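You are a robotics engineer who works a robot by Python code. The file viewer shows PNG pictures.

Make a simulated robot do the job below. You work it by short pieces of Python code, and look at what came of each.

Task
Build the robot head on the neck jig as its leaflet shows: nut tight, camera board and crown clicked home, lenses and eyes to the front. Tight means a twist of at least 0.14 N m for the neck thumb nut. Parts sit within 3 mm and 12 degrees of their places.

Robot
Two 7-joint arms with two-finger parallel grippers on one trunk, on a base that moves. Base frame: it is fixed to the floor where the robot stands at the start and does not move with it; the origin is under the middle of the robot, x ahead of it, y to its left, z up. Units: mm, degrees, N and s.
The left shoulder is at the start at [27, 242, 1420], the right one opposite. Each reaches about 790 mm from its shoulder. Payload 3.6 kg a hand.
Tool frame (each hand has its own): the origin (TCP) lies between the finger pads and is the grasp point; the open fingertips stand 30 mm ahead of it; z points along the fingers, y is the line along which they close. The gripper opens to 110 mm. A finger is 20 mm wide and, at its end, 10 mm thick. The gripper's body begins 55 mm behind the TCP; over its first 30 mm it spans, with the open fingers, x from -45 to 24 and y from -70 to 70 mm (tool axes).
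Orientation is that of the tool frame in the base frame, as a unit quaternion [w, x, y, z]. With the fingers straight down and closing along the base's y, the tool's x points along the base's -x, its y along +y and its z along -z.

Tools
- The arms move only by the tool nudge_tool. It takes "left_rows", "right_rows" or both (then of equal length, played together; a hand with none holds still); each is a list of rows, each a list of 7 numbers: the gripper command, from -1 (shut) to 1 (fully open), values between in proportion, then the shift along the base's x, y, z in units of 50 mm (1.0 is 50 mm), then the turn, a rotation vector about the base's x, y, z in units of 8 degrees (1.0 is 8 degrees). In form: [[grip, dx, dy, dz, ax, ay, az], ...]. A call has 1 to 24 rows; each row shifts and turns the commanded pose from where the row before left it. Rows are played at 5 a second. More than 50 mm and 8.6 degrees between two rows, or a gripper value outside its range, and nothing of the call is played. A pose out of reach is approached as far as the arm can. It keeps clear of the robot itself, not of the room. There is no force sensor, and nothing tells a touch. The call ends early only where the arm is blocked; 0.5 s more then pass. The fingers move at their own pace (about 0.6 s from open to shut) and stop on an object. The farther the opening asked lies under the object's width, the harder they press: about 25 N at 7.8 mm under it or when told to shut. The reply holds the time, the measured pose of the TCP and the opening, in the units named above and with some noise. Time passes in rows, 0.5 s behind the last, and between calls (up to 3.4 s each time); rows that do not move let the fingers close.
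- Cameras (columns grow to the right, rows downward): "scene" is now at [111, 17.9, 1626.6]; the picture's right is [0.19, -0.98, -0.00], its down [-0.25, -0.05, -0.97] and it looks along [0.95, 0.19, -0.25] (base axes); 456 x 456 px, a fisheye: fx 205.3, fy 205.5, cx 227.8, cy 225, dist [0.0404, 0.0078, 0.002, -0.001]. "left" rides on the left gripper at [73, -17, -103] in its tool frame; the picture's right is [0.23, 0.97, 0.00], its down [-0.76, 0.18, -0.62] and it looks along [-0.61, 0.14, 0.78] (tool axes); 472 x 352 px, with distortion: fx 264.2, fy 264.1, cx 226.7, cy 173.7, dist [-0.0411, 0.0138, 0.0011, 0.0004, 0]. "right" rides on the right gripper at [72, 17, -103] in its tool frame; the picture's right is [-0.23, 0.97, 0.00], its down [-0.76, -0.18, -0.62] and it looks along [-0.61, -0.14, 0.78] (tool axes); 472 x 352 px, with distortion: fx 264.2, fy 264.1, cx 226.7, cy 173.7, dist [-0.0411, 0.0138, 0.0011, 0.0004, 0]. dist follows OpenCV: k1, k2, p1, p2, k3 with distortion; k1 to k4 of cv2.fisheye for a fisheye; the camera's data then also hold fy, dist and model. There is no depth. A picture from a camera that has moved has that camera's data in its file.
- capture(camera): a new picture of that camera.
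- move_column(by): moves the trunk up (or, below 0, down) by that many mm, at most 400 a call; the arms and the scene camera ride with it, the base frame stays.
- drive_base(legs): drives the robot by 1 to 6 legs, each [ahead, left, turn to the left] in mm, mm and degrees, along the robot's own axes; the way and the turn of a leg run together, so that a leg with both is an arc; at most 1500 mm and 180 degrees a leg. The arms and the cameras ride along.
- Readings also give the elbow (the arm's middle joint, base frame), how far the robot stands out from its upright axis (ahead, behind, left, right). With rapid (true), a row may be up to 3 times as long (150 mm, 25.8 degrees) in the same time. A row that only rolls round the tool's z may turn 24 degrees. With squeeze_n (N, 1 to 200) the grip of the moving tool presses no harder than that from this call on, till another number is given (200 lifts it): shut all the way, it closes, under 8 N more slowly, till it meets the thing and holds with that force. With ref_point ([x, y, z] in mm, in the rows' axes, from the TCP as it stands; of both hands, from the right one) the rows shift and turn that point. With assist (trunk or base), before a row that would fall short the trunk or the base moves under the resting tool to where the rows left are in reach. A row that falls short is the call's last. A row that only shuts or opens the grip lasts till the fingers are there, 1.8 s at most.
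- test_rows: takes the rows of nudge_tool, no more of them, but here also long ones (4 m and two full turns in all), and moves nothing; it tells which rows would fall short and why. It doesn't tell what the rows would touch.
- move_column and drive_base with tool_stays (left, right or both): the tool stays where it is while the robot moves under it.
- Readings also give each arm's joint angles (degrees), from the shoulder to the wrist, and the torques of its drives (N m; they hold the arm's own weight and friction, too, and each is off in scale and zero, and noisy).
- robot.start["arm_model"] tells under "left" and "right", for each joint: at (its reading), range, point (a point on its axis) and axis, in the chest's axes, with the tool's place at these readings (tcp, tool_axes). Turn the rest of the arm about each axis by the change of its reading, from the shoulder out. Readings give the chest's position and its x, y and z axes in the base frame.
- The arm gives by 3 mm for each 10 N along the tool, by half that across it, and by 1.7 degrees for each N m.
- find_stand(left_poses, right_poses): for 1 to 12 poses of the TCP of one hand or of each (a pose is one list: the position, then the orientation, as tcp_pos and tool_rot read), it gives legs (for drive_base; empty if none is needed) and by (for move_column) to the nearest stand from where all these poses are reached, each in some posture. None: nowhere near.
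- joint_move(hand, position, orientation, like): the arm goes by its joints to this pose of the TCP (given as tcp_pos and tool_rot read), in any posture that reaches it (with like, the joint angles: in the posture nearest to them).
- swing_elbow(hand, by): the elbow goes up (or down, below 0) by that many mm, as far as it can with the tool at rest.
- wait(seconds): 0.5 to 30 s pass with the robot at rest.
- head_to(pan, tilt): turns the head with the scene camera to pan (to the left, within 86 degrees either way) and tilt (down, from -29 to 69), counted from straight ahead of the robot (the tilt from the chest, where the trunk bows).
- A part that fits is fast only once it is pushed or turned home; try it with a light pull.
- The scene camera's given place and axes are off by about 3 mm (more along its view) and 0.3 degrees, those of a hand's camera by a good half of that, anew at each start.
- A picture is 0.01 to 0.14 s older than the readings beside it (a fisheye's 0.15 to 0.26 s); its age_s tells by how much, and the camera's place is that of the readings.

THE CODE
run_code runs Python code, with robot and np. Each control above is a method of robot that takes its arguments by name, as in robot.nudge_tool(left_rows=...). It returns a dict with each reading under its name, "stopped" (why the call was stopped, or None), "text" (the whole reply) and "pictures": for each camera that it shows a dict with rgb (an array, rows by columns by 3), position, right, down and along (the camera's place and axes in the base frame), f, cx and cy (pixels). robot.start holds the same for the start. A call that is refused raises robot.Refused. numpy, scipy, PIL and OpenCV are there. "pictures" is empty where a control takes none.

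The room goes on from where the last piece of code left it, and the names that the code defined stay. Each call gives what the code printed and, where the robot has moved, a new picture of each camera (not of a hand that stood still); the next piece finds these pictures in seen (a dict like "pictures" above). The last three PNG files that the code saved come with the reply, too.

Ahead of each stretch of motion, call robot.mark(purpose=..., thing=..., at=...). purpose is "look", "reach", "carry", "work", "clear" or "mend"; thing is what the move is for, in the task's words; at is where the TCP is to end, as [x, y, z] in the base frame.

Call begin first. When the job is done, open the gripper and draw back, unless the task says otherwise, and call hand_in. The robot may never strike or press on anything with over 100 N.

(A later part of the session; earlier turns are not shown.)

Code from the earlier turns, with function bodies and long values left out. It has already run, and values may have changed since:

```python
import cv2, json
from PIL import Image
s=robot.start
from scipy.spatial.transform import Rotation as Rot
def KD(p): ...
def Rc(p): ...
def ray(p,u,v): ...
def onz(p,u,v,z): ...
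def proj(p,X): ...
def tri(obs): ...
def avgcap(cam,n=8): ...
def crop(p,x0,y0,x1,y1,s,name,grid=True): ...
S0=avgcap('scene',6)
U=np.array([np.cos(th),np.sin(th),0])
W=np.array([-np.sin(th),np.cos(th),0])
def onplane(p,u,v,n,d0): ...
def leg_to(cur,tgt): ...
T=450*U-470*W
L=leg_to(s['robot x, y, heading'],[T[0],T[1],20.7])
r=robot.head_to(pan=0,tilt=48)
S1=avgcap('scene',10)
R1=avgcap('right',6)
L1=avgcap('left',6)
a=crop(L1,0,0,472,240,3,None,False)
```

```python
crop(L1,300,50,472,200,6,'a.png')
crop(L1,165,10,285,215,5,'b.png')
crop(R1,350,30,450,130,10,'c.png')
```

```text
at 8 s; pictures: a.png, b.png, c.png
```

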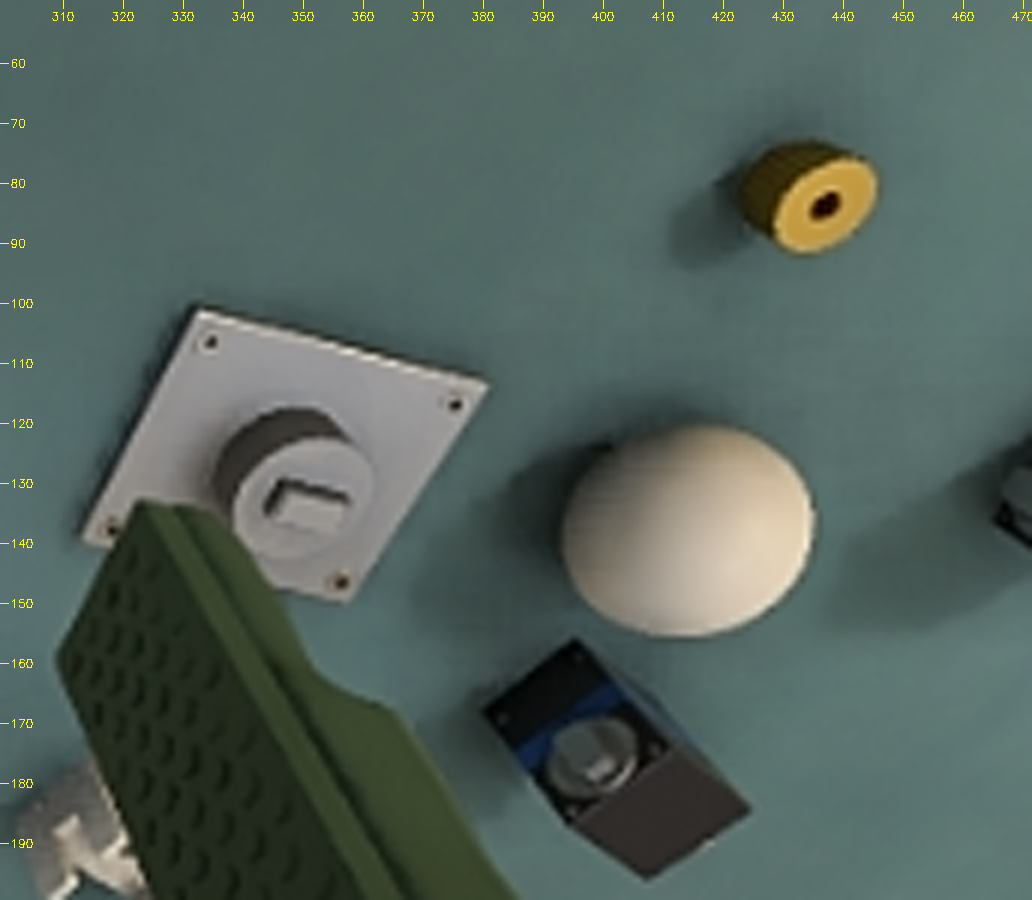

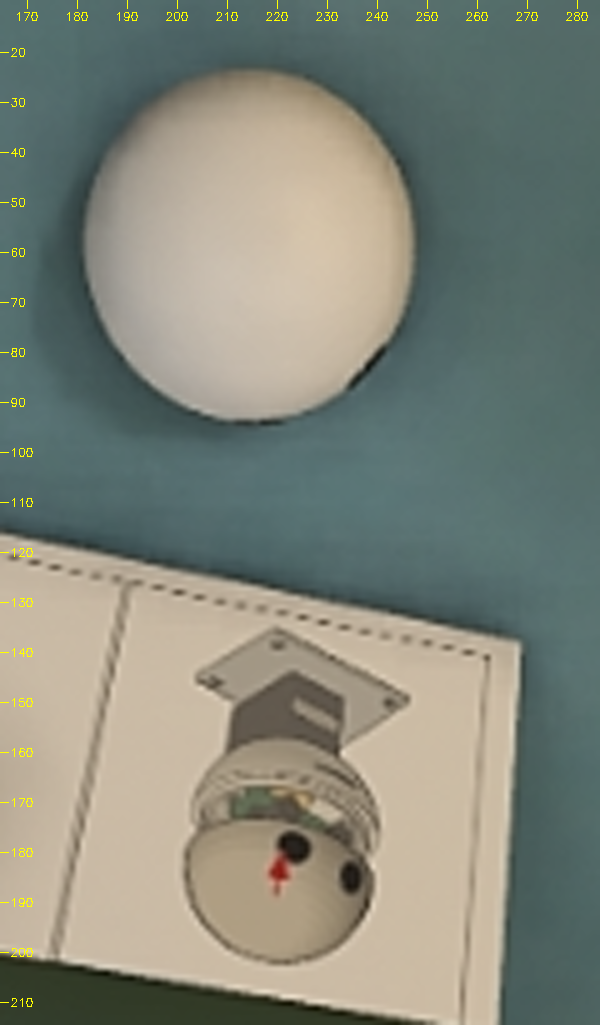

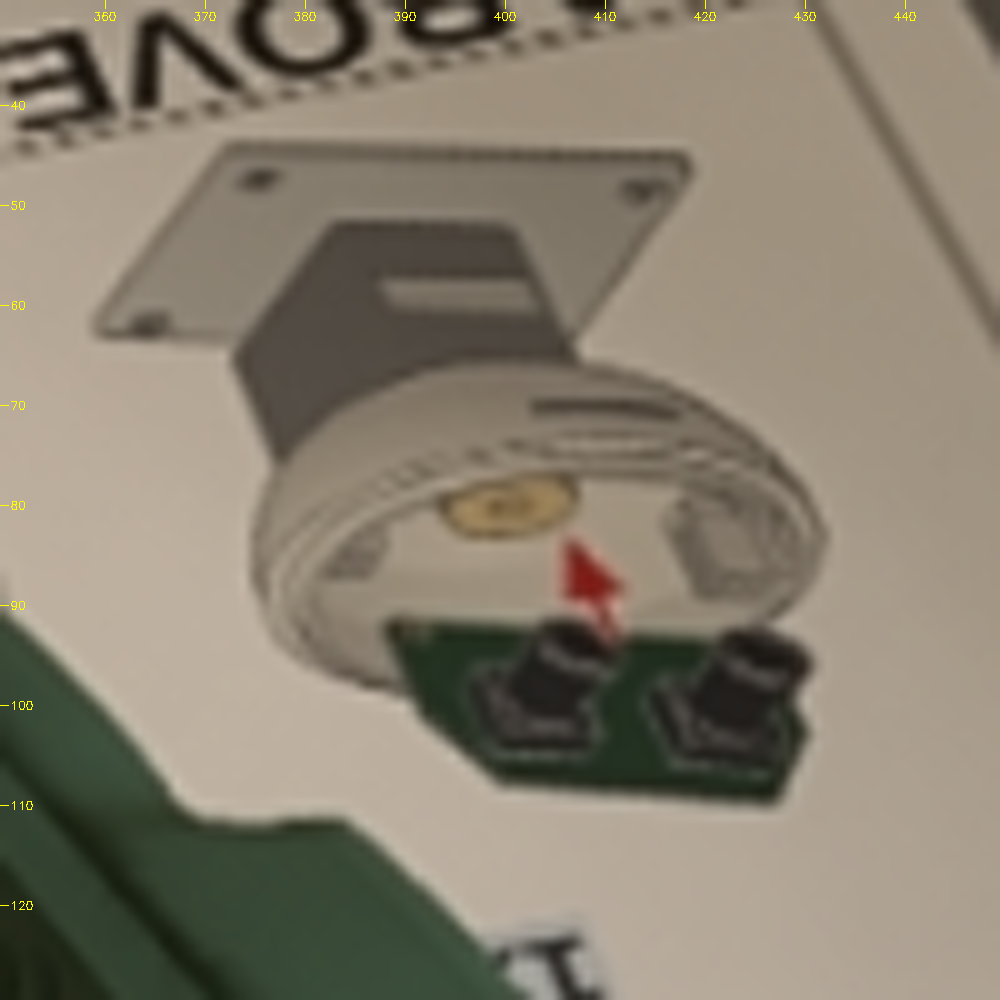

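```python
def show(n,X,e=None): print(n,np.round(X,1),'uwz',np.round([X@U,X@W,X[2]],1),e if e is not None else '')
show('nut',*tri([(L1,437,83.4),(S1,108,279.7),(S0,191.7,339.0)]))
show('nut',*tri([(L1,437,83.4),(S1,108,279.7)]))
show('leafBL',*tri([(L1,268.8,138),(S1,151,258.3),(S0,221.6,321.6)]))
show('leafBR',*tri([(S1,250.5,260),(S0,292.2,310.6)]))
show('leafTR',*tri([(S1,253,186.4),(S0,286.8,261.3)]))
show('leafTL',*tri([(S1,143.7,188),(S0,217.6,267.3)]))
show('crown',*tri([(L1,214.5,59),(S1,169.3,276.5),(S0,242.4,329)]))
show('bowlrim',*tri([(R1,200,89),(S1,286.4,233.8),(S0,307.3,292.2)]))
show('table BR',*tri([(S1,313,223.4),(S0,319.5,285.7)]))
show('midplate',*tri([(L1,333,101.2),(S0,212,332)]))
show('horn',*tri([(S1,258.6,272),(S0,302.2,312.2)]))
show('ball',*tri([(L1,414,138),(S0,187.8,328.7)]))
for z in (850,860,870):
  print(z)
  for n,uv in [('fr',(333.5,296)),('f',(240,300)),('f',(145,294.5)),('f',(72,285.5)),('br',(313,223.4)),('b',(255,222.3)),('j1',(247.8,270.5)),('j2',(265.3,270.5)),('j3',(266.7,284.5)),('j4',(248.3,284.5))]:
    show(n,onz(S1,*uv,z))
```

```text
nut [796.4 330.5 864.3] uwz [861.8  27.6 864.3] [array([1.3, 0.7]), array([0.3, 0.1]), array([0. , 0.1])]
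nut [796.3 332.9 861.3] uwz [862.6  29.9 861.3] [array([0.9, 0.9]), array([0.3, 0.2])]
leafBL [974.6 220.3 851.5] uwz [ 989.6 -138.4  851.5] [array([ 2.3, -0.1]), array([ 0.6, -0.1]), array([ 0.1, -0. ])]
leafBR [1126.3 -174.6  853.4] uwz [ 991.9 -561.5  853.4] [array([-0.1, -0.1]), array([0.1, 0. ])]
leafTR [1264.2 -119.8 1115.7] uwz [1140.2 -558.9 1115.7] [array([0.1, 0.2]), array([-0.1, -0.1])]
leafTL [1113.   270.5 1116.6] uwz [1136.8 -140.4 1116.6] [array([-0.1, -0.2]), array([0.1, 0.1])]
crown [928.8  97.8 857.6] uwz [ 903.4 -236.8  857.6] [array([2. , 0.9]), array([ 0.1, -0.1]), array([0.4, 0.1])]
bowlrim [1295.1 -286.3  883. ] uwz [1110.3 -725.6  883. ] [array([-2.1, -0.5]), array([-0.6, -0.2]), array([-0.1, -0. ])]
table BR [1447.1 -410.9  847. ] uwz [1208.5 -895.9  847. ] [array([-0.1, -0.1]), array([0.1, 0. ])]
midplate [887.1 252.6 847. ] uwz [919.1 -77.3 847. ] [array([-0.1, -0.2]), array([-0., -0.])]
horn [1061.9 -222.8  892.8] uwz [ 914.6 -583.7  892.8] [array([-0.4, -0.4]), array([0.3, 0.2])]
ball [856.8 371.9 869.5] uwz [933.   45.1 869.5] [array([0.3, 0.7]), array([0.1, 0.2])]
850
fr [1077.1 -543.8  850. ] uwz [ 815.4 -889.4  850. ] 
f [ 946.3 -193.   850. ] uwz [ 817.  -515.1  850. ] 
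f [820.2 151.4 850. ] uwz [ 820.7 -148.3  850. ] 
f [685.9 496.8 850. ] uwz [817.3 222.2 850. ] 
br [1443.5 -410.7  850. ] uwz [1205.2 -894.5  850. ] 
b [1340.5 -130.8  850. ] uwz [1207.7 -596.2  850. ] 
j1 [1076.5 -179.8  850. ] uwz [ 943.5 -548.7  850. ] 
j2 [1101.3 -246.6  850. ] uwz [ 943. -620.  850.] 
j3 [1042.5 -268.9  850. ] uwz [ 880.2 -620.   850. ] 
j4 [1018.  -201.4  850. ] uwz [ 881.1 -548.2  850. ] 
860
fr [1071.5 -539.8  860. ] uwz [ 811.5 -883.7  860. ] 
f [ 942.5 -193.9  860. ] uwz [ 813.1 -514.5  860. ] 
f [818.1 145.8 860. ] uwz [ 816.8 -152.8  860. ] 
f [685.7 486.4 860. ] uwz [813.4 212.6 860. ] 
br [1432.8 -408.6  860. ] uwz [1195.9 -888.7  860. ] 
b [1331.2 -132.5  860. ] uwz [1198.5 -594.5  860. ] 
j1 [1070.9 -180.8  860. ] uwz [ 937.8 -547.7  860. ] 
j2 [1095.3 -246.7  860. ] uwz [ 937.4 -618.   860. ] 
j3 [1037.3 -268.7  860. ] uwz [ 875.4 -618.   860. ] 
j4 [1013.1 -202.1  860. ] uwz [ 876.3 -547.2  860. ] 
870
fr [1065.8 -535.8  870. ] uwz [ 807.7 -877.9  870. ] 
f [ 938.6 -194.7  870. ] uwz [ 809.2 -513.9  870. ] 
f [816.  140.2 870. ] uwz [ 812.9 -157.3  870. ] 
f [685.4 476.  870. ] uwz [809.5 203.  870. ] 
br [1422.1 -406.4  870. ] uwz [1186.7 -882.9  870. ] 
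b [1322.  -134.2  870. ] uwz [1189.2 -592.8  870. ] 
j1 [1065.3 -181.9  870. ] uwz [ 932.2 -546.7  870. ] 
j2 [1089.3 -246.8  870. ] uwz [ 931.7 -615.9  870. ] 
j3 [1032.2 -268.5  870. ] uwz [ 870.6 -616.   870. ] 
j4 [1008.3 -202.8  870. ] uwz [ 871.5 -546.1  870. ]
at 8 s; pictures: none, as the robot has not moved
```

```python
TH=20.7
def B(u,w,z): return u*U+w*W+np.array([0,0,z])
def T_(X): X=np.array(X,float); return np.array([X@U,X@W,X[2]]) if X.ndim==1 else np.stack([X@U,X@W,X[:,2]],1)
def Rdown(psi,pitch=0,roll=0): # pitch>0: fingers lean ahead (away from camera side)
    return Rot.from_euler('z',TH+psi,degrees=True)*Rot.from_euler('x',roll,degrees=True)*Rot.from_euler('y',180-pitch,degrees=True)
def q_(R): x,y,z,w=R.as_quat(); return [w,x,y,z]
def R_(q): return Rot.from_quat([q[1],q[2],q[3],q[0]])
def pose(u,w,z,psi,pitch=0): return B(u,w,z).tolist()+q_(Rdown(psi,pitch))
rp=[pose(1110,-725,895,0),pose(1110,-725,1000,0),pose(914,-584,945,0),pose(914,-584,1030,0),pose(880,-700,900,0)]
lp=[pose(862,28,880,0),pose(914,-584,940,0),pose(914,-584,1030,0),pose(903,-237,885,0)]
print(robot.find_stand(left_poses=lp,right_poses=rp)['text'])
print(robot.find_stand(right_poses=rp)['text'])
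print(robot.find_stand(left_poses=lp)['text'])
AM=s['arm_model']
def fk(hand,q):
    m=AM[hand];R=np.eye(3);t=np.zeros(3);pts=[]
    for i in range(7):
        a=np.array(m['axis'][i]);a=a/np.linalg.norm(a);p=np.array(m['point'][i])
        pts.append(R@p+t)
        Ri=Rot.from_rotvec(a*np.radians(q[i]-m['at'][i])).as_matrix()
        t=t+R@(p-Ri@p);R=R@Ri
    return R@np.array(m['tcp'])+t,R@np.array(m['tool_axes']).T,np.array(pts)
for h in ('left','right'):
    P=np.array(AM[h]['point']);A=np.array(AM[h]['axis'])
    print(np.linalg.norm(np.diff(P,axis=0),axis=1),[round(np.degrees(np.arccos(A[i]@A[i+1])),1) for i in range(6)])
for n,uv in [('s1',(184.5,80)),('s2',(214,100)),('c',(200,89)),('l',(175.3,86)),('r',(224.7,91))]: show(n,onz(R1,*uv,880))
for n,uv in [('h',(201.3,83.2)),('f1',(200.3,79.4)),('f2',(205,83))]: show(n,onz(R1,*uv,851))
for z in (150,250,350): show('base',onz(S1,228,358,z))
```

```text
legs: [[150.0, -75.0, 0.0]]
by: -200.0
legs: [[150.0, 0.0, 0.0]]
by: -200.0
legs: [[75.0, -75.0, 0.0]]
by: -200.0
[ 68.    93.61 220.44  96.6  195.84  54.91] [np.float64(90.0), np.float64(90.0), np.float64(90.0), np.float64(90.0), np.float64(60.0), np.float64(60.0)]
[ 68.    93.58 220.32  96.67 195.82  55.01] [np.float64(90.0), np.float64(90.0), np.float64(90.0), np.float64(90.0), np.float64(60.0), np.float64(60.0)]
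s1 [1285.9 -308.1  880. ] uwz [1094.  -742.7  880. ] 
s2 [1311.2 -259.   880. ] uwz [1135.  -705.8  880. ] 
c [1296.5 -283.1  880. ] uwz [1112.8 -723.1  880. ] 
l [1297.6 -321.8  880. ] uwz [1100.1 -759.7  880. ] 
r [1293.7 -244.2  880. ] uwz [1123.9 -685.7  880. ] 
h [1297.6 -283.2  851. ] uwz [1113.7 -723.6  851. ] 
f1 [1291.5 -285.5  851. ] uwz [1107.3 -723.6  851. ] 
f2 [1296.3 -277.2  851. ] uwz [1114.7 -717.5  851. ] 
base [ 798.4 -204.3  150. ] uwz [ 674.7 -473.3  150. ] 
base [ 789.3 -207.8  250. ] uwz [ 664.9 -473.3  250. ] 
base [ 780.1 -211.3  350. ] uwz [ 655.1 -473.4  350. ]
at 8 s; pictures: scene
```

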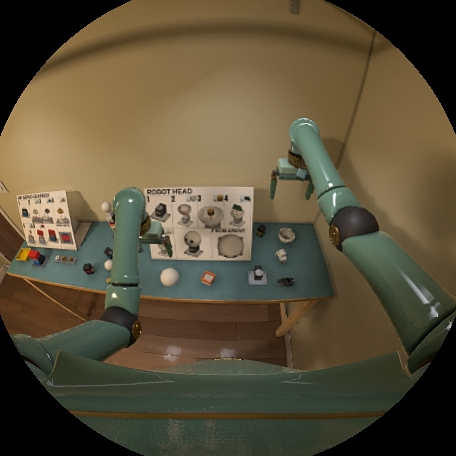

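```python
from scipy.optimize import least_squares
def chest(r): 
    M=np.array(r['chest axes']).T; Uu,_,Vt=np.linalg.svd(M); return np.array(r['chest position']),Uu@Vt
def ik(hand,ch,pos,R,q0,wq=0.02):
    cp,cR=ch; p=cR.T@(np.array(pos)-cp); Rm=cR.T@R.as_matrix()
    rg=np.array(AM[hand]['range']); q0=np.clip(q0,rg[:,0]+2.1,rg[:,1]-2.1)
    def f(q):
        t,Rr,_=fk(hand,q)
        return np.r_[t-p,200*Rot.from_matrix(Rr@Rm.T).as_rotvec(),wq*(q-q0),0.08*q[1]*wq/0.02]
    o=least_squares(f,q0,bounds=(rg[:,0]+2,rg[:,1]-2))
    t,Rr,P=fk(hand,o.x)
    return o.x,np.linalg.norm(o.fun[:6]),T_(cR@P[3]+cp)
def stand(u,w,z,h=0.8): return B(u+9,w,z),(Rot.from_euler('z',TH+h,degrees=True)*Rot.from_euler('y',-1.08,degrees=True)).as_matrix()
qL=np.array(r['left_joint angles']);qR=np.array(r['right_joint angles'])
for st in [(560,-430,1320),(560,-430,1280),(580,-430,1340),(540,-450,1280)]:
    print(st)
    for h,q0,ps in [('right',qR,[(1112,-724,895,-48),(1112,-724,980,-48),(914,-584,945,0),(914,-584,1000,0),(880,-700,900,0),(880,-700,980,0)]),('left',qL,[(862,28,880,0),(903,-237,885,0),(914,-584,935,-45),(914,-584,1000,-45)])]:
        for p in ps:
            q,e,el=ik(h,stand(*st),B(*p[:3]),Rdown(p[3]),q0);print('  ',h,p,q.round(),round(e,1),el.round())
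print(robot.test_rows(right_rows=[[1,-2,1,-2,0,0,0]]))
```

```text
(560, -430, 1320)
   right (1112, -724, 895, -48) [  42.    4.    5.   47.   35. -110.   78.] 0.0 [ 825. -695. 1113.]
   right (1112, -724, 980, -48) [  43.    2.   10.   62.   44. -135.   89.] 0.0 [ 830. -682. 1118.]
   right (914, -584, 945, 0) [  11.   12.  -26.  113.   91. -162.  106.] 0.1 [ 685. -724. 1026.]
   right (914, -584, 1000, 0) [  26.   26.  -40.  118.  115. -162.  128.] 0.1 [ 746. -791. 1076.]
   right (880, -700, 900, 0) [  -4.    1.    6.  115.   60. -147.   55.] 0.0 [ 603. -677. 1008.]
   right (880, -700, 980, 0) [   4.   32.  -14.  126.  110. -162.  106.] 0.1 [ 648. -831. 1057.]
   left (862, 28, 880, 0) [   3.    6.   35.  100.   54. -136.   16.] 0.0 [ 631. -137. 1015.]
   left (903, -237, 885, 0) [   1.    1.  -11.  107.   55. -140.   64.] 0.0 [ 625. -187. 1010.]
   left (914, -584, 935, -45) [  43.  -21.  -68.   59.   72. -116.   62.] 0.1 [ 790. -322. 1125.]
   left (914, -584, 1000, -45) [  47.  -21.  -65.   68.   84. -132.   74.] 0.0 [ 804. -321. 1140.]
(560, -430, 1280)
   right (1112, -724, 895, -48) [  42.    3.    8.   55.   39. -122.   83.] 0.0 [ 825. -689. 1072.]
   right (1112, -724, 980, -48) [  46.   -0.   12.   66.   49. -147.   96.] 0.0 [ 839. -674. 1088.]
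   right (914, -584, 945, 0) [  23.   24.  -37.  117.  110. -162.  123.] 0.1 [ 732. -779. 1022.]
   right (914, -584, 1000, 0) [  37.   31.  -46.  121.  126. -161.  136.] 0.1 [ 779. -812. 1073.]
   right (880, -700, 900, 0) [  -2.   17.   -4.  121.   91. -162.   87.] 0.1 [ 618. -759.  981.]
   right (880, -700, 980, 0) [  12.   41.  -20.  129.  123. -162.  117.] 0.1 [ 676. -869. 1053.]
   left (862, 28, 880, 0) [   6.    5.   37.  106.   64. -153.   26.] 0.0 [ 645. -140.  977.]
   left (903, -237, 885, 0) [   3.   -1.   -9.  113.   70. -159.   78.] 0.0 [ 636. -196.  971.]
   left (914, -584, 935, -45) [  44.  -21.  -65.   65.   79. -127.   69.] 0.0 [ 796. -322. 1092.]
   left (914, -584, 1000, -45) [  52.  -21.  -65.   71.   95. -139.   83.] 0.0 [ 820. -320. 1120.]
(580, -430, 1340)
   right (1112, -724, 895, -48) [  37.    4.    6.   52.   35. -110.   77.] 0.0 [ 825. -693. 1113.]
   right (1112, -724, 980, -48) [  38.    1.   10.   68.   45. -135.   89.] 0.0 [ 831. -680. 1117.]
   right (914, -584, 945, 0) [   1.   -2.  -14.  114.   69. -160.   85.] 0.0 [ 653. -653. 1031.]
   right (914, -584, 1000, 0) [  20.   25.  -38.  121.  109. -162.  125.] 0.1 [ 738. -785. 1077.]
   right (880, -700, 900, 0) [  -9.    1.    5.  116.   55. -139.   49.] 0.0 [ 598. -681. 1028.]
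   right (880, -700, 980, 0) [  -3.   27.   -9.  127.  102. -162.   99.] 0.1 [ 635. -807. 1059.]
   left (862, 28, 880, 0) [  -1.    6.   35.  100.   52. -130.   12.] 0.0 [ 628. -138. 1032.]
   left (903, -237, 885, 0) [  -3.    2.  -11.  107.   50. -133.   60.] 0.0 [ 622. -185. 1028.]
   left (914, -584, 935, -45) [  38.  -21.  -68.   61.   67. -116.   62.] 0.1 [ 792. -321. 1128.]
   left (914, -584, 1000, -45) [  42.  -20.  -66.   70.   81. -131.   75.] 0.0 [ 811. -318. 1143.]
(540, -450, 1280)
   right (1112, -724, 895, -48) [  47.    3.    2.   46.   39. -115.   83.] 0.0 [ 823. -708. 1094.]
   right (1112, -724, 980, -48) [  50.    1.    7.   58.   48. -140.   95.] 0.0 [ 831. -696. 1105.]
   right (914, -584, 945, 0) [  26.   19.  -38.  111.  108. -162.  122.] 0.1 [ 728. -776. 1023.]
   right (914, -584, 1000, 0) [  40.   27.  -48.  116.  124. -160.  134.] 0.1 [ 776. -811. 1075.]
   right (880, -700, 900, 0) [   3.   15.   -8.  117.   90. -162.   89.] 0.1 [ 621. -769.  981.]
   right (880, -700, 980, 0) [  18.   39.  -25.  125.  122. -162.  119.] 0.1 [ 682. -876. 1053.]
   left (862, 28, 880, 0) [  11.    7.   38.   99.   59. -149.   21.] 0.0 [ 649. -149.  985.]
   left (903, -237, 885, 0) [   6.   -0.   -6.  109.   68. -157.   73.] 0.0 [ 633. -212.  975.]
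   left (914, -584, 935, -45) [  45.  -19.  -63.   66.   79. -127.   66.] 0.0 [ 782. -329. 1090.]
   left (914, -584, 1000, -45) [  52.  -18.  -62.   72.   95. -140.   80.] 0.0 [ 804. -326. 1116.]
{'stopped': None, 'text': 'every row is in reach', 'every row is in reach': '', 'pictures': {}}
at 8 s; pictures: scene
```

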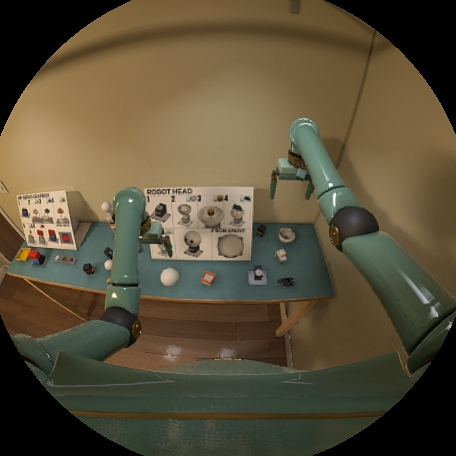

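```python
from scipy.spatial.transform import Slerp
from scipy.interpolate import PchipInterpolator
last=r
def campose(hand,n=6):
    # tool pose from readings averaged through the camera's place
    return avgcap(hand,n)
def cur(hand): return np.array(last[hand+'_tcp_pos']),R_(last[hand+'_tool_rot'])
CMD={h:cur(h) for h in ('left','right')}; GR={'left':1.0,'right':1.0}
def g_(mm): return mm/55.0-1
def plan(hand,wps,n=None,v=35,wv=7.5,ease=True):
    p0,R0=CMD[hand]; P=[p0]+[B(*w[0]) for w in wps]; Rs=[R0]+[w[1] for w in wps]
    G=[GR[hand]]
    for w in wps: G.append(G[-1] if len(w)<3 or w[2] is None else w[2])
    d=[max(np.linalg.norm(P[i+1]-P[i])/v,np.degrees((Rs[i+1]*Rs[i].inv()).magnitude())/wv,1e-3) for i in range(len(wps))]
    t=np.r_[0,np.cumsum(d)]
    if n is None: n=max(1,int(np.ceil(t[-1]+(1.5 if ease and t[-1]>2 else 0))))
    if ease and n>=4:
        k=np.ones(n);k[0]=k[-1]=0.45
        if n>=6: k[1]=k[-2]=0.85
    else: k=np.ones(n)
    ts=np.minimum(np.cumsum(k)/k.sum()*t[-1],t[-1])
    Pi=PchipInterpolator(t,np.array(P))(ts) if len(wps)>1 else np.array([p0+(P[1]-p0)*x/t[-1] for x in ts])
    Ri=Slerp(t,Rot.concatenate(Rs))(ts); Gi=np.interp(ts,t,G)
    rows=[];pp,RR=p0,R0
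    for i in range(n):
        rows.append([float(Gi[i])]+((Pi[i]-pp)/50).tolist()+(np.degrees((Ri[i]*RR.inv()).as_rotvec())/8).tolist());pp,RR=Pi[i],Ri[i]
    return rows
def yaw(R):
    x=-R.as_matrix()[:,0]; return (np.degrees(np.arctan2(x[1],x[0]))-TH+180)%360-180
def rep(r,hands=('left','right')):
    print('t',r['t'],'stopped',r['stopped'])
    for h in hands:
        R=R_(r[h+'_tool_rot']);z=T_(R.as_matrix()[:,2])
        print(h,'uwz',T_(r[h+'_tcp_pos']).round(1),'cmd',T_(CMD[h][0]).round(1),'yaw %.1f tilt(%.1f,%.1f)'%(yaw(R),np.degrees(z[0]),np.degrees(z[1])),'w',r[h+'_grip_width'],'\n   q',r[h+'_joint angles'],'tq',r[h+'_joint torques'],'elb',T_(r[h+'_elbow']).round())
def play(L=None,Rr=None,quiet=False,**kw):
    global last
    n=max(len(L or []),len(Rr or []))
    for h,rows in (('left',L),('right',Rr)):
        if rows: 
            while len(rows)<n: rows.append([rows[-1][0],0,0,0,0,0,0])
    for i in range(0,n,24):
        a={}
        if L: a['left_rows']=L[i:i+24]
        if Rr: a['right_rows']=Rr[i:i+24]
        last=robot.nudge_tool(**a,**kw)
        for h,rows in (('left',L),('right',Rr)):
            if rows:
                p,R=CMD[h]
                for w in rows[i:i+24]: p=p+50*np.array(w[1:4]);R=Rot.from_rotvec(np.radians(8*np.array(w[4:7])))*R
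                CMD[h]=(p,R);GR[h]=rows[i:i+24][-1][0]
        if last['stopped']: print(last['text']);break
    if not quiet: rep(last,[h for h,x in (('left',L),('right',Rr)) if x])
    return last
def test(L=None,Rr=None):
    a={}
    if L:a['left_rows']=L[:24]
    if Rr:a['right_rows']=Rr[:24]
    t=robot.test_rows(**a)['text'];print('test:',t);return t.startswith('every row')
L=plan('left',[((860,28,975),Rdown(0),g_(60))],n=10)
Rr=plan('right',[((1020,-724,1040),Rdown(0))],n=10)
if test(L,Rr):
    robot.mark(purpose='reach',thing='chin shell (right hand) and thumb nut (left hand)',at=B(1020,-724,1040).tolist())
    play(L,Rr)
```

```text
test: every row is in reach
t 10.7 stopped None
left uwz [861.4  30.  974. ] cmd [860.  28. 975.] yaw 0.3 tilt(-0.0,-0.1) w 59.7 
   q [24.4, 30.2, 5.0, 62.9, 61.5, -111.7, 18.7] tq [10.55, 8.59, 1.42, 3.68, -0.12, 0.03, 0.01] elb [ 593.  -73. 1182.]
right uwz [1018.4 -723.4 1040.7] cmd [1020. -724. 1040.] yaw -0.1 tilt(0.2,-0.2) w 110.1 
   q [53.2, 7.2, -15.6, 40.9, 52.7, -111.1, 41.6] tq [17.21, 0.09, 0.41, 6.03, -0.12, -0.16, -0.39] elb [ 731. -747. 1252.]
at 11 s; pictures: scene, right, left
```

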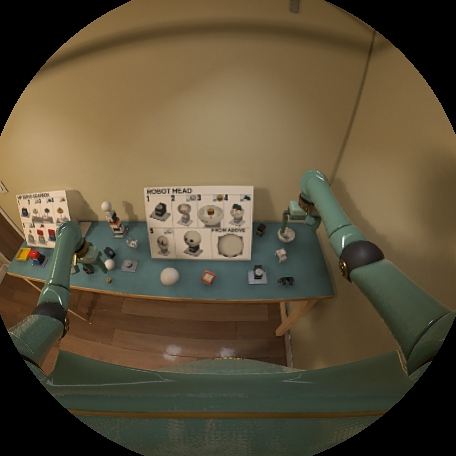

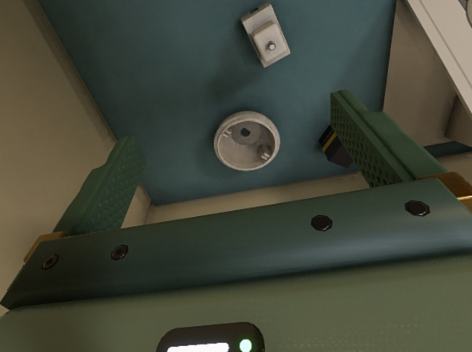

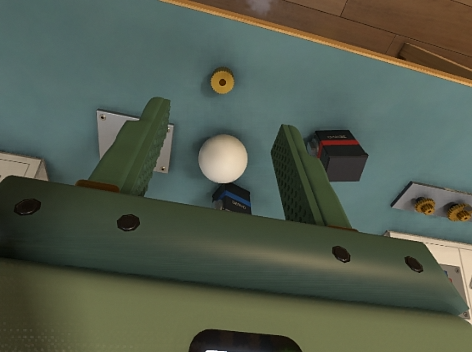

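```python
R2=avgcap('right',10);L2=avgcap('left',10);S2=avgcap('scene',8)
crop(R2,205,100,290,180,12,'a.png')
crop(L2,200,60,245,105,14,'b.png')
c=last['robot x, y, heading'];print(c,T_([c[0],c[1],0]))
Tg=B(575,-415,0);Lg=leg_to(c,[Tg[0],Tg[1],TH]);print(Lg)
robot.mark(purpose='reach',thing='chin shell',at=B(1020,-724,1040).tolist())
last=robot.drive_base(legs=[Lg],tool_stays='both');rep(last);print(last['robot x, y, heading'],last['stands out'],T_(last['chest position']))
if not last['stopped']:
    last=robot.move_column(by=-80,tool_stays='both');rep(last);print(last['stands out'],T_(last['chest position']),last['chest axes'])
```

```text
[574.9, -286.7, 21.5] [ 436.45 -471.4     0.  ]
[138.9459910225566, 55.43628232371522, -0.8000000000000007]
t 14.6 stopped None
left uwz [858.8  27.1 975.5] cmd [860.  28. 975.] yaw 0.1 tilt(0.1,0.1) w 59.7 
   q [-9.7, 26.7, 16.9, 103.7, 71.3, -123.0, 34.0] tq [4.95, 8.78, 2.55, 3.5, 0.04, 0.01, 0.03] elb [ 577.  -31. 1143.]
right uwz [1015.9 -724.8 1039.6] cmd [1020. -724. 1040.] yaw -0.2 tilt(-0.1,-0.1) w 110.1 
   q [22.7, 12.0, -1.1, 91.1, 72.4, -147.6, 61.6] tq [12.2, 1.08, -0.02, 5.25, -0.15, -0.13, -0.44] elb [ 738. -725. 1147.]
[683.9, -193.0, 21.0] [502.0, 302.0, 505.0, 376.0] [ 579.93 -419.58 1420.1 ]
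t 16.9 stopped None
left uwz [858.7  27.3 975.9] cmd [860.  28. 975.] yaw 0.1 tilt(0.2,0.2) w 59.7 
   q [-10.7, 36.0, 19.4, 116.4, 94.4, -140.0, 55.0] tq [4.81, 9.03, 2.78, 3.09, -0.09, 0.1, -0.06] elb [ 575.   14. 1093.]
right uwz [1018.1 -725.5 1041.3] cmd [1020. -724. 1040.] yaw -0.2 tilt(-0.1,0.0) w 110.1 
   q [32.0, 31.4, -18.0, 101.2, 114.2, -162.7, 97.4] tq [11.6, 2.93, 3.28, 3.73, -0.24, -0.2, -0.45] elb [ 766. -816. 1118.]
[493.0, 302.0, 511.0, 470.0] [ 589.79 -420.63 1341.1 ] [[0.9336, 0.3555, -0.0452], [-0.3559, 0.9345, -0.0001], [0.0423, 0.0162, 0.999]]
at 17 s; pictures: scene, a.png, b.png
```

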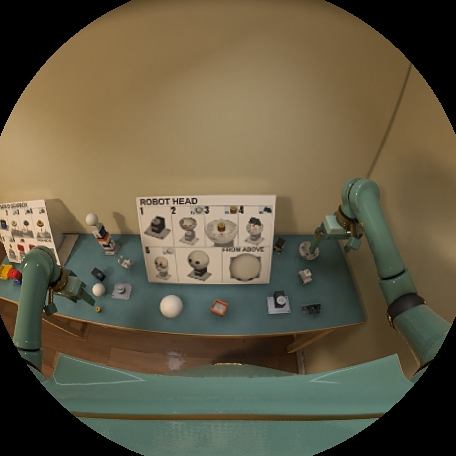

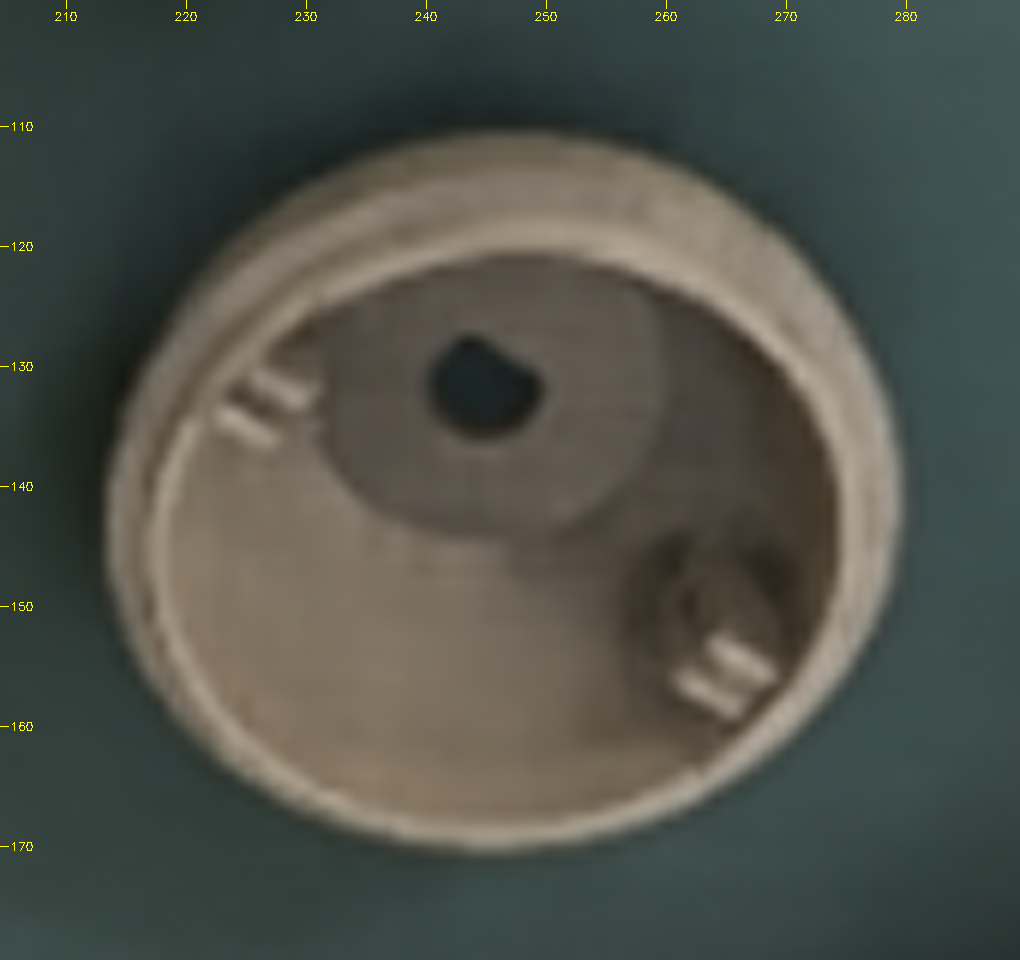

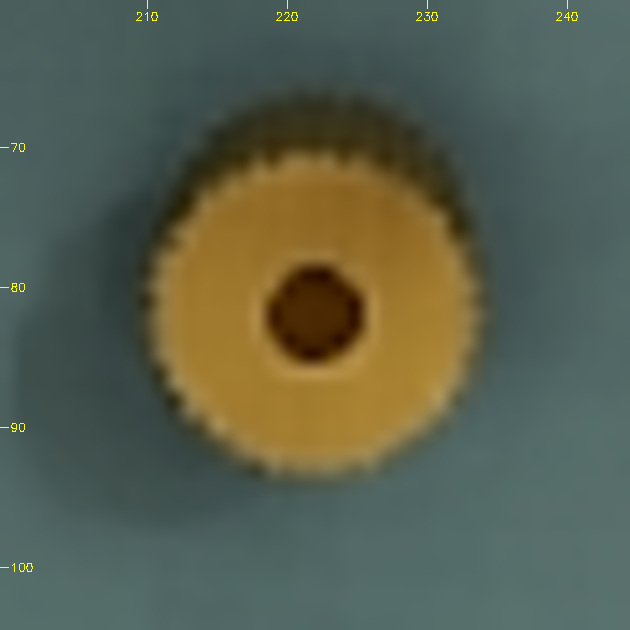

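```python
CMD={h:cur(h) for h in ('left','right')}
S3=avgcap('scene',12)
crop(S3,130,190,285,290,9,'a.png')
crop(S3,260,230,380,335,10,'b.png')
crop(S3,300,200,456,400,5,'c.png')
show('corner',*tri([(S0,326.3,250),(S1,334,128)]))
```

```text
corner [ 912.5 -262.5 1415.6] uwz [ 760.8 -568.1 1415.6] [array([  7.7, -19.8]), array([-35.5,  53.2])]
at 17 s; pictures: a.png, b.png, c.png
```

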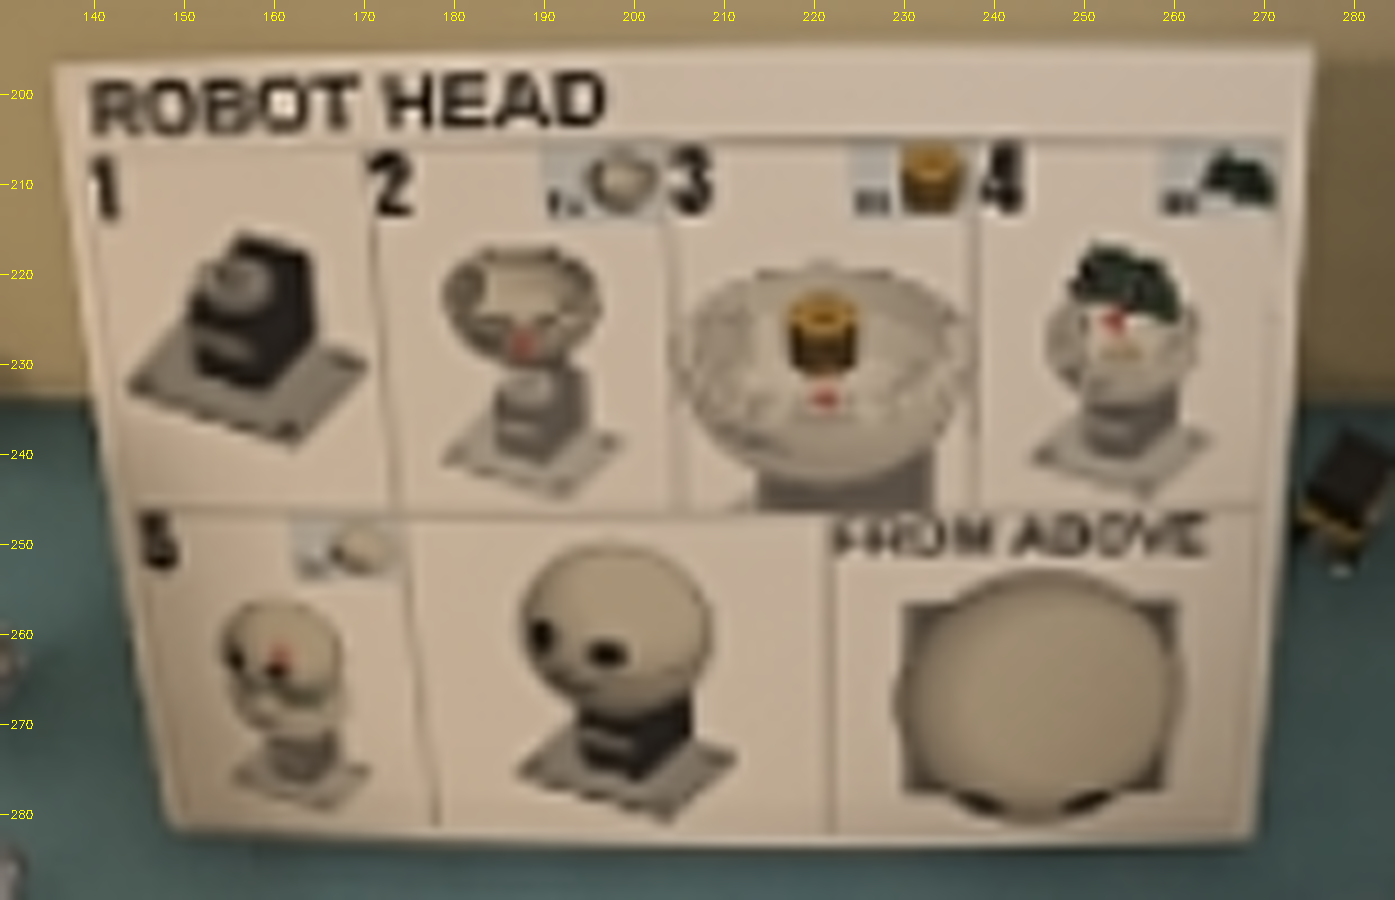

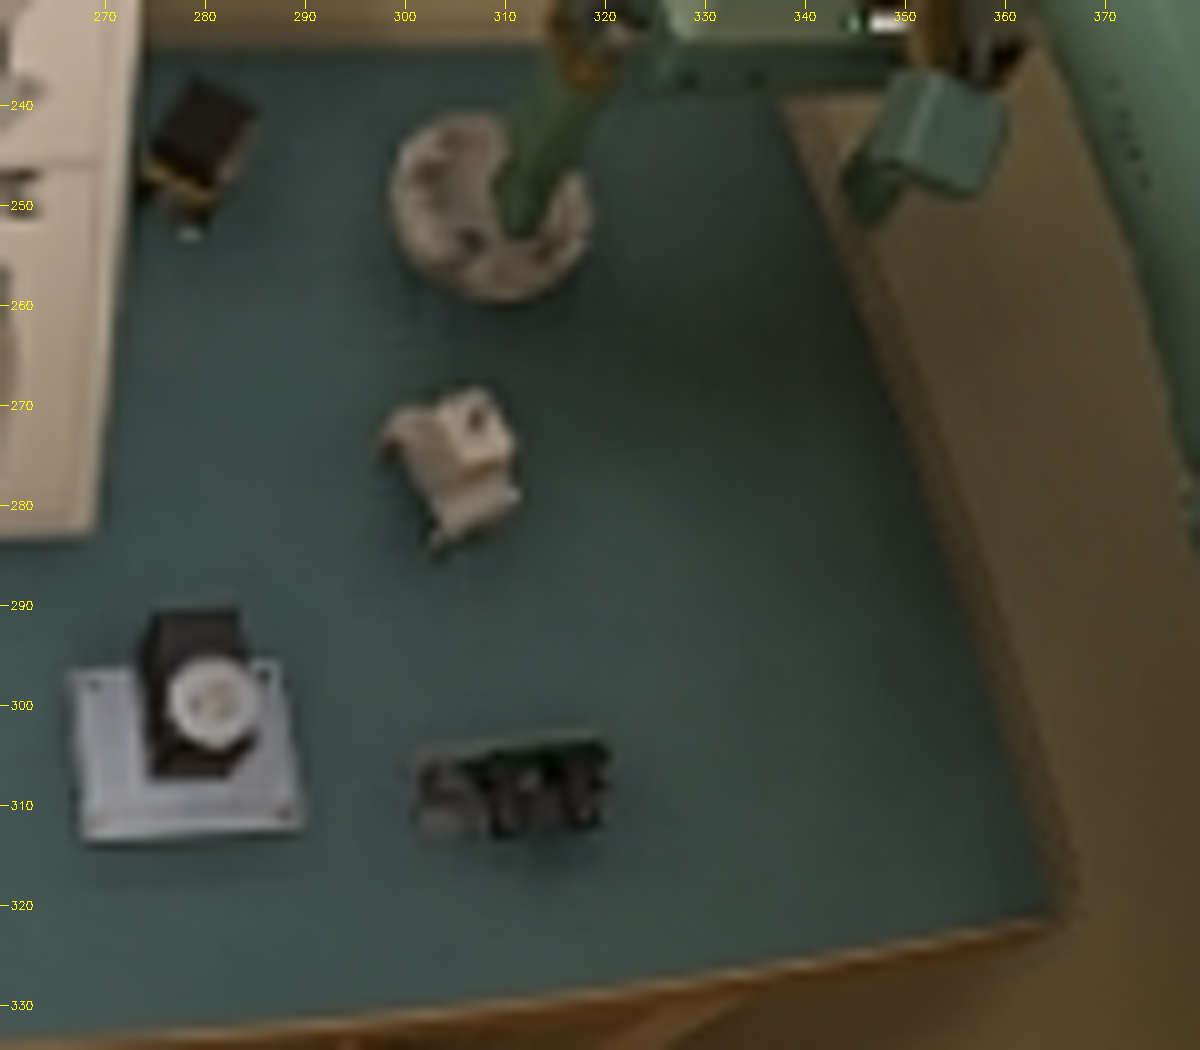

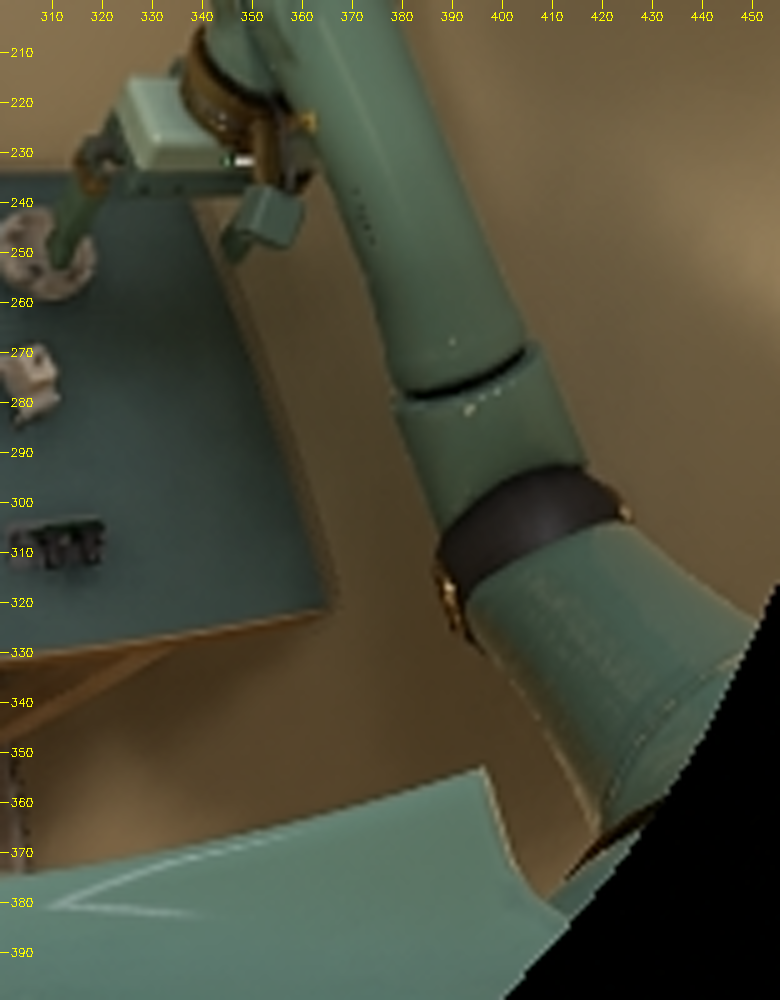

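```python
for p,uv in [(S0,(326.3,250)),(S0,(321.5,280)),(S3,(392,100)),(S1,(316,222))]: show('corner',onplane(p,*uv,U,1215))
show('hole',*tri([(R1,201.3,83.2),(R2,244.8,131.7)]))
show('slotA',*tri([(R1,184.6,80.2),(R2,226.5,133.5)]))
show('slotB',*tri([(R1,214.2,100),(R2,265,155.8)]))
show('nut',*tri([(L1,437,83.4),(L2,221.9,81.9)]))
show('horn',*tri([(S1,258.6,272),(S0,302.2,312.2),(S3,280.8,299.7)]))
def circ(c,r,n=90,a0=0,a1=360):
    a=np.radians(np.linspace(a0,a1,n));return np.array([B(c[0]+r*np.cos(t),c[1]+r*np.sin(t),c[2]) for t in a])
def over(p,box,s,curves,name,gain=1.0):
    q=dict(p);q['rgb']=np.clip(p['rgb']*float(gain),0,255).astype(np.uint8)
    c=crop(q,*box,s,None);cols=[(255,0,0),(0,255,0),(0,128,255),(255,0,255),(0,255,255),(255,255,0)]
    for i,C in enumerate(curves):
        uv=(proj(p,C)-box[:2]+.5)*s
        for x in uv: cv2.circle(c,(int(round(x[0])),int(round(x[1]))),1,cols[i%6],-1)
    if name: Image.fromarray(c).save(name)
    return c
def fitcirc(obs,c0,r0,fixz=None):
    def f(x):
        z=x[2] if fixz is None else fixz
        o=[]
        for p,pts in obs:
            for u,v in pts:
                X=T_(onz(p,u,v,z));o.append(np.hypot(X[0]-x[0],X[1]-x[1])-x[3])
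        return np.r_[o,1e-4*(x[2]-c0[2])]
    o=least_squares(f,list(c0)+[r0]);return o.x,np.std(o.fun)
lipR2=[(247,120.5),(260,123.5),(270,131),(274.5,142),(271,154),(262,163),(245,168.3),(230,165),(221,157),(218.3,146),(222,133),(232,124.5)]
lipR1=[(199,69.6),(210,73),(217,79.5),(220.4,89),(218,99),(211,107),(200,110.3),(189,107.5),(182,100),(179.5,89),(181.5,79),(188,72.5)]
print(fitcirc([(R1,lipR1),(R2,lipR2)],(1112,-724,882),33))
outR2=[(213.3,144),(216,154),(216.5,131),(279.8,141),(277,151),(276.5,129)]
outR1=[(175.3,86),(224.7,90),(177.5,96),(222,100),(178,76),(222,78)]
print(fitcirc([(R1,outR1),(R2,outR2)],(1112,-724,880),39))
print(fitcirc([(L2,[(210,82),(233.8,82),(222,70.3),(222,93.6)])],(860,28,862),10,862))
```

```text
corner [1456.4 -416.9 1127.8] uwz [1215.  -904.8 1127.8] 
corner [1457.7 -420.5  890.2] uwz [1215.  -908.6  890.2] 
corner [1447.8 -394.1 1429.9] uwz [1215.  -880.5 1429.9] 
corner [1459.7 -425.6  850.2] uwz [1215.  -914.   850.2] 
hole [1299.6 -283.9  847.6] uwz [1115.3 -725.   847.6] [array([-0.4,  0.4]), array([ 0.5, -0.5])]
slotA [1287.6 -308.9  878.4] uwz [1095.3 -744.   878.4] [array([-0.5,  0.4]), array([ 0.7, -0.5])]
slotB [1311.8 -259.   879.6] uwz [1135.5 -705.9  879.6] [array([-0.2,  0.2]), array([ 0.3, -0.3])]
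nut [797.7 327.7 865.8] uwz [862.   24.5 865.8] [array([-0.2,  0.7]), array([-0., -1.])]
horn [1061.4 -223.2  893.3] uwz [ 914.  -584.   893.3] [array([-0.3, -0.4]), array([0.4, 0.2]), array([-0.3, -0.1])]
(array([1115.74, -725.39,  880.61,   32.91]), np.float64(0.8649150799875601))
(array([1117.27, -725.15,  871.9 ,   39.69]), np.float64(0.6327652869360051))
(array([864.42,  25.04, 862.  ,   9.83]), np.float64(0.04047533564671907))
at 17 s; pictures: none, as the robot has not moved
```

```python
ps=[robot.capture(camera='right')['pictures']['right'] for i in range(8)]
print(np.array([T_(p['position']) for p in ps]));print(np.array([p['along'] for p in ps])*100)
print(last.keys(), last['pictures'].keys())
for h in ('left','right'):
    p=s['pictures'][h];R=R_(s[h+'_tool_rot']).as_matrix()
    print(h,R.T@(p['position']-np.array(s[h+'_tcp_pos'])));print((R.T@Rc(p)).T*100)
R3=avgcap('right',16);L3=avgcap('left',16)
for p,h in ((R3,'right'),(L3,'left')):
    R=R_(last[h+'_tool_rot']).as_matrix();print(h,R.T@(p['position']-np.array(last[h+'_tcp_pos'])));print((R.T@Rc(p)).T*100)
crop(R3,205,100,290,180,12,'a.png')
crop(L3,200,60,245,105,14,'b.png')
```

```text
[[ 945.59 -707.41 1145.8 ]
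 [ 945.59 -707.41 1145.8 ]
 [ 945.59 -707.41 1145.8 ]
 [ 945.59 -707.41 1145.8 ]
 [ 945.59 -707.41 1145.8 ]
 [ 945.59 -707.41 1145.8 ]
 [ 945.59 -707.41 1145.8 ]
 [ 945.59 -707.41 1145.8 ]]
[[ 61.63   7.96 -78.35]
 [ 61.63   7.96 -78.35]
 [ 61.63   7.96 -78.35]
 [ 61.63   7.96 -78.35]
 [ 61.63   7.96 -78.35]
 [ 61.63   7.96 -78.35]
 [ 61.63   7.96 -78.35]
 [ 61.63   7.96 -78.35]]
dict_keys(['stopped', 'text', 't', 'left_tcp_pos', 'left_tool_rot', 'left_grip_width', 'left_joint angles', 'left_joint torques', 'left_elbow', 'right_tcp_pos', 'right_tool_rot', 'right_grip_width', 'right_joint angles', 'right_joint torques', 'right_elbow', 'trunk travel left (down, up)', 'robot x, y, heading', 'stands out', 'chest position', 'chest axes', 'head pan, tilt', 'pictures']) dict_keys([])
left [  74.77  -17.66 -104.32]
[[ 22.91  97.34  -0.06]
 [-76.05  17.87 -62.43]
 [-60.76  14.35  78.12]]
right [  71.91   16.06 -104.23]
[[-22.79  97.37  -0.2 ]
 [-76.3  -17.99 -62.09]
 [-60.49 -14.    78.39]]
right [  72.75   17.88 -104.35]
[[-22.61  97.41   0.1 ]
 [-76.21 -17.63 -62.3 ]
 [-60.67 -14.16  78.22]]
left [  74.25  -18.33 -103.97]
[[ 22.69  97.39  -0.23]
 [-76.32  17.63 -62.16]
 [-60.5   14.28  78.33]]
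at 17 s; pictures: a.png, b.png
```

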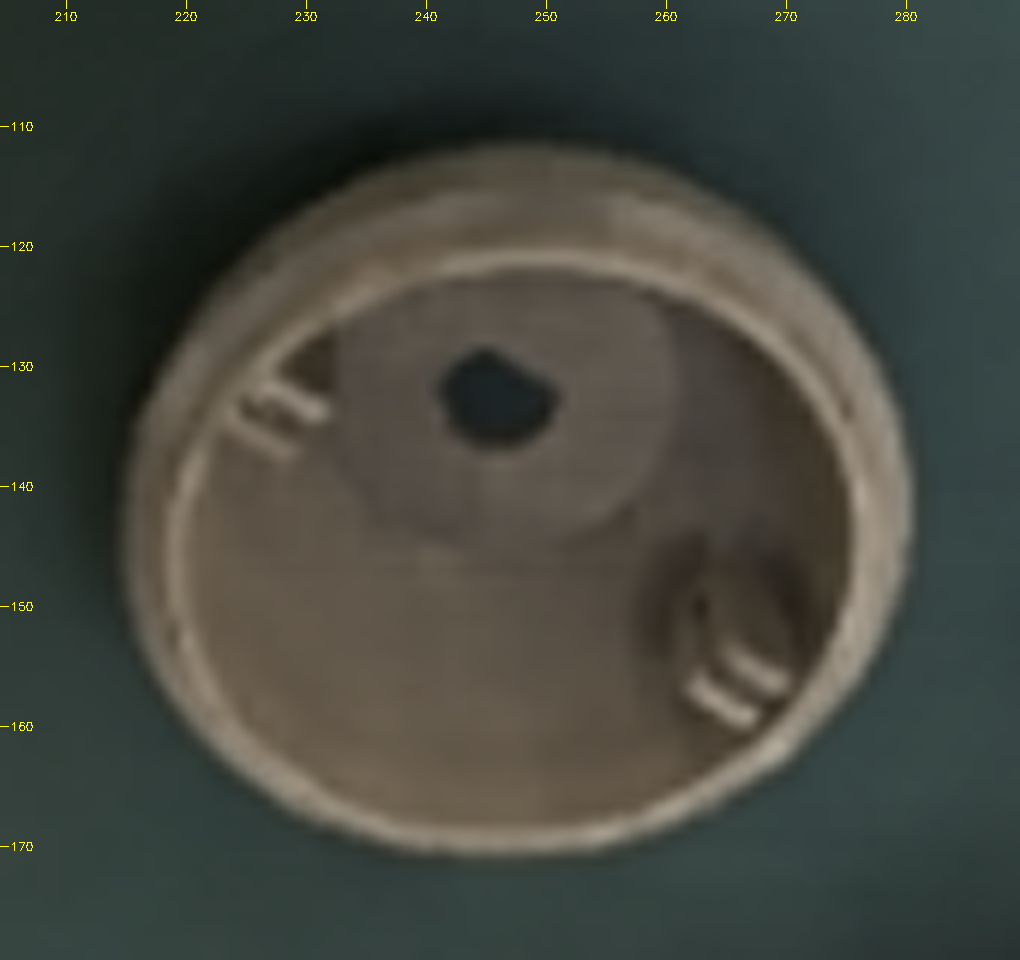

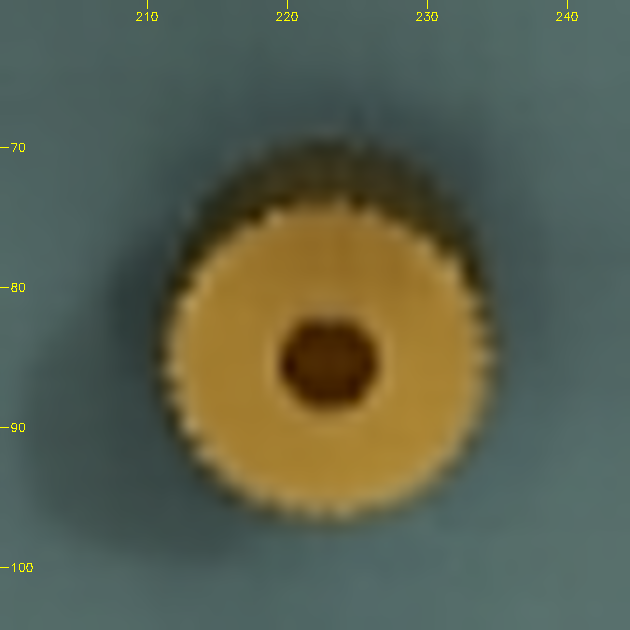

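```python
show('nut L2',onz(L2,221.9,81.9,863));show('nut L3',onz(L3,223,85.4,863))
show('hole R2',onz(R2,244.8,131.7,849));show('hole R3',onz(R3,246,132.6,849));show('hole R1',onz(R1,201.3,83.2,849))
MT={'left':[],'right':[]}
def addmount(h,p,r):
    R=R_(r[h+'_tool_rot']).as_matrix();MT[h].append((R.T@(p['position']-np.array(r[h+'_tcp_pos'])),Rot.from_matrix(R.T@Rc(p))))
for h in MT: addmount(h,s['pictures'][h],s)
addmount('left',L1,r);addmount('right',R1,r);addmount('left',L3,last);addmount('right',R3,last)
def mount(h): return np.mean([m[0] for m in MT[h]],0),Rot.concatenate([m[1] for m in MT[h]]).mean()
def toolof(h,p):
    t,Rm=mount(h);R=Rot.from_matrix(Rc(p))*Rm.inv();return p['position']-R.apply(t),R
def look(h,n=10):
    p=avgcap(h,n);addmount(h,p,last);p['hand']=h;P,R=toolof(h,p);z=T_(R.as_matrix()[:,2])
    print(h,'tool by cam',T_(P).round(2),'yaw %.2f tilt(%.2f,%.2f)'%(yaw(R),np.degrees(z[0]),np.degrees(z[1])));return p
Rr=plan('right',[((1085,-725,990),Rdown(-18)),((1114,-725,935),Rdown(-30),g_(100))],n=8)
if test(None,Rr):
    robot.mark(purpose='reach',thing='chin shell',at=B(1114,-725,935).tolist())
    play(None,Rr)
    R4=look('right');crop(R4,150,50,310,210,6,'a.png')
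```

```text
nut L2 [799.2 328.6 863. ] uwz [863.8  24.9 863. ] 
nut L3 [797.3 327.6 863. ] uwz [861.6  24.7 863. ] 
hole R2 [1299.5 -284.7  849. ] uwz [1115.  -725.7  849. ] 
hole R3 [1298.3 -281.6  849. ] uwz [1115.  -722.3  849. ] 
hole R1 [1298.3 -283.3  849. ] uwz [1114.4 -723.9  849. ] 
test: every row is in reach
t 19.3 stopped None
right uwz [1114.7 -726.5  933. ] cmd [1114. -725.  935.] yaw -30.1 tilt(0.0,-0.3) w 99.8 
   q [43.1, 18.0, -20.5, 58.5, 64.6, -115.3, 75.6] tq [15.59, 0.85, 1.07, 5.61, -0.19, -0.24, -0.36] elb [ 824. -748. 1128.]
right tool by cam [1114.82 -727.57  933.2 ] yaw -30.11 tilt(-0.04,-0.25)
at 19 s; pictures: scene, right, a.png
```

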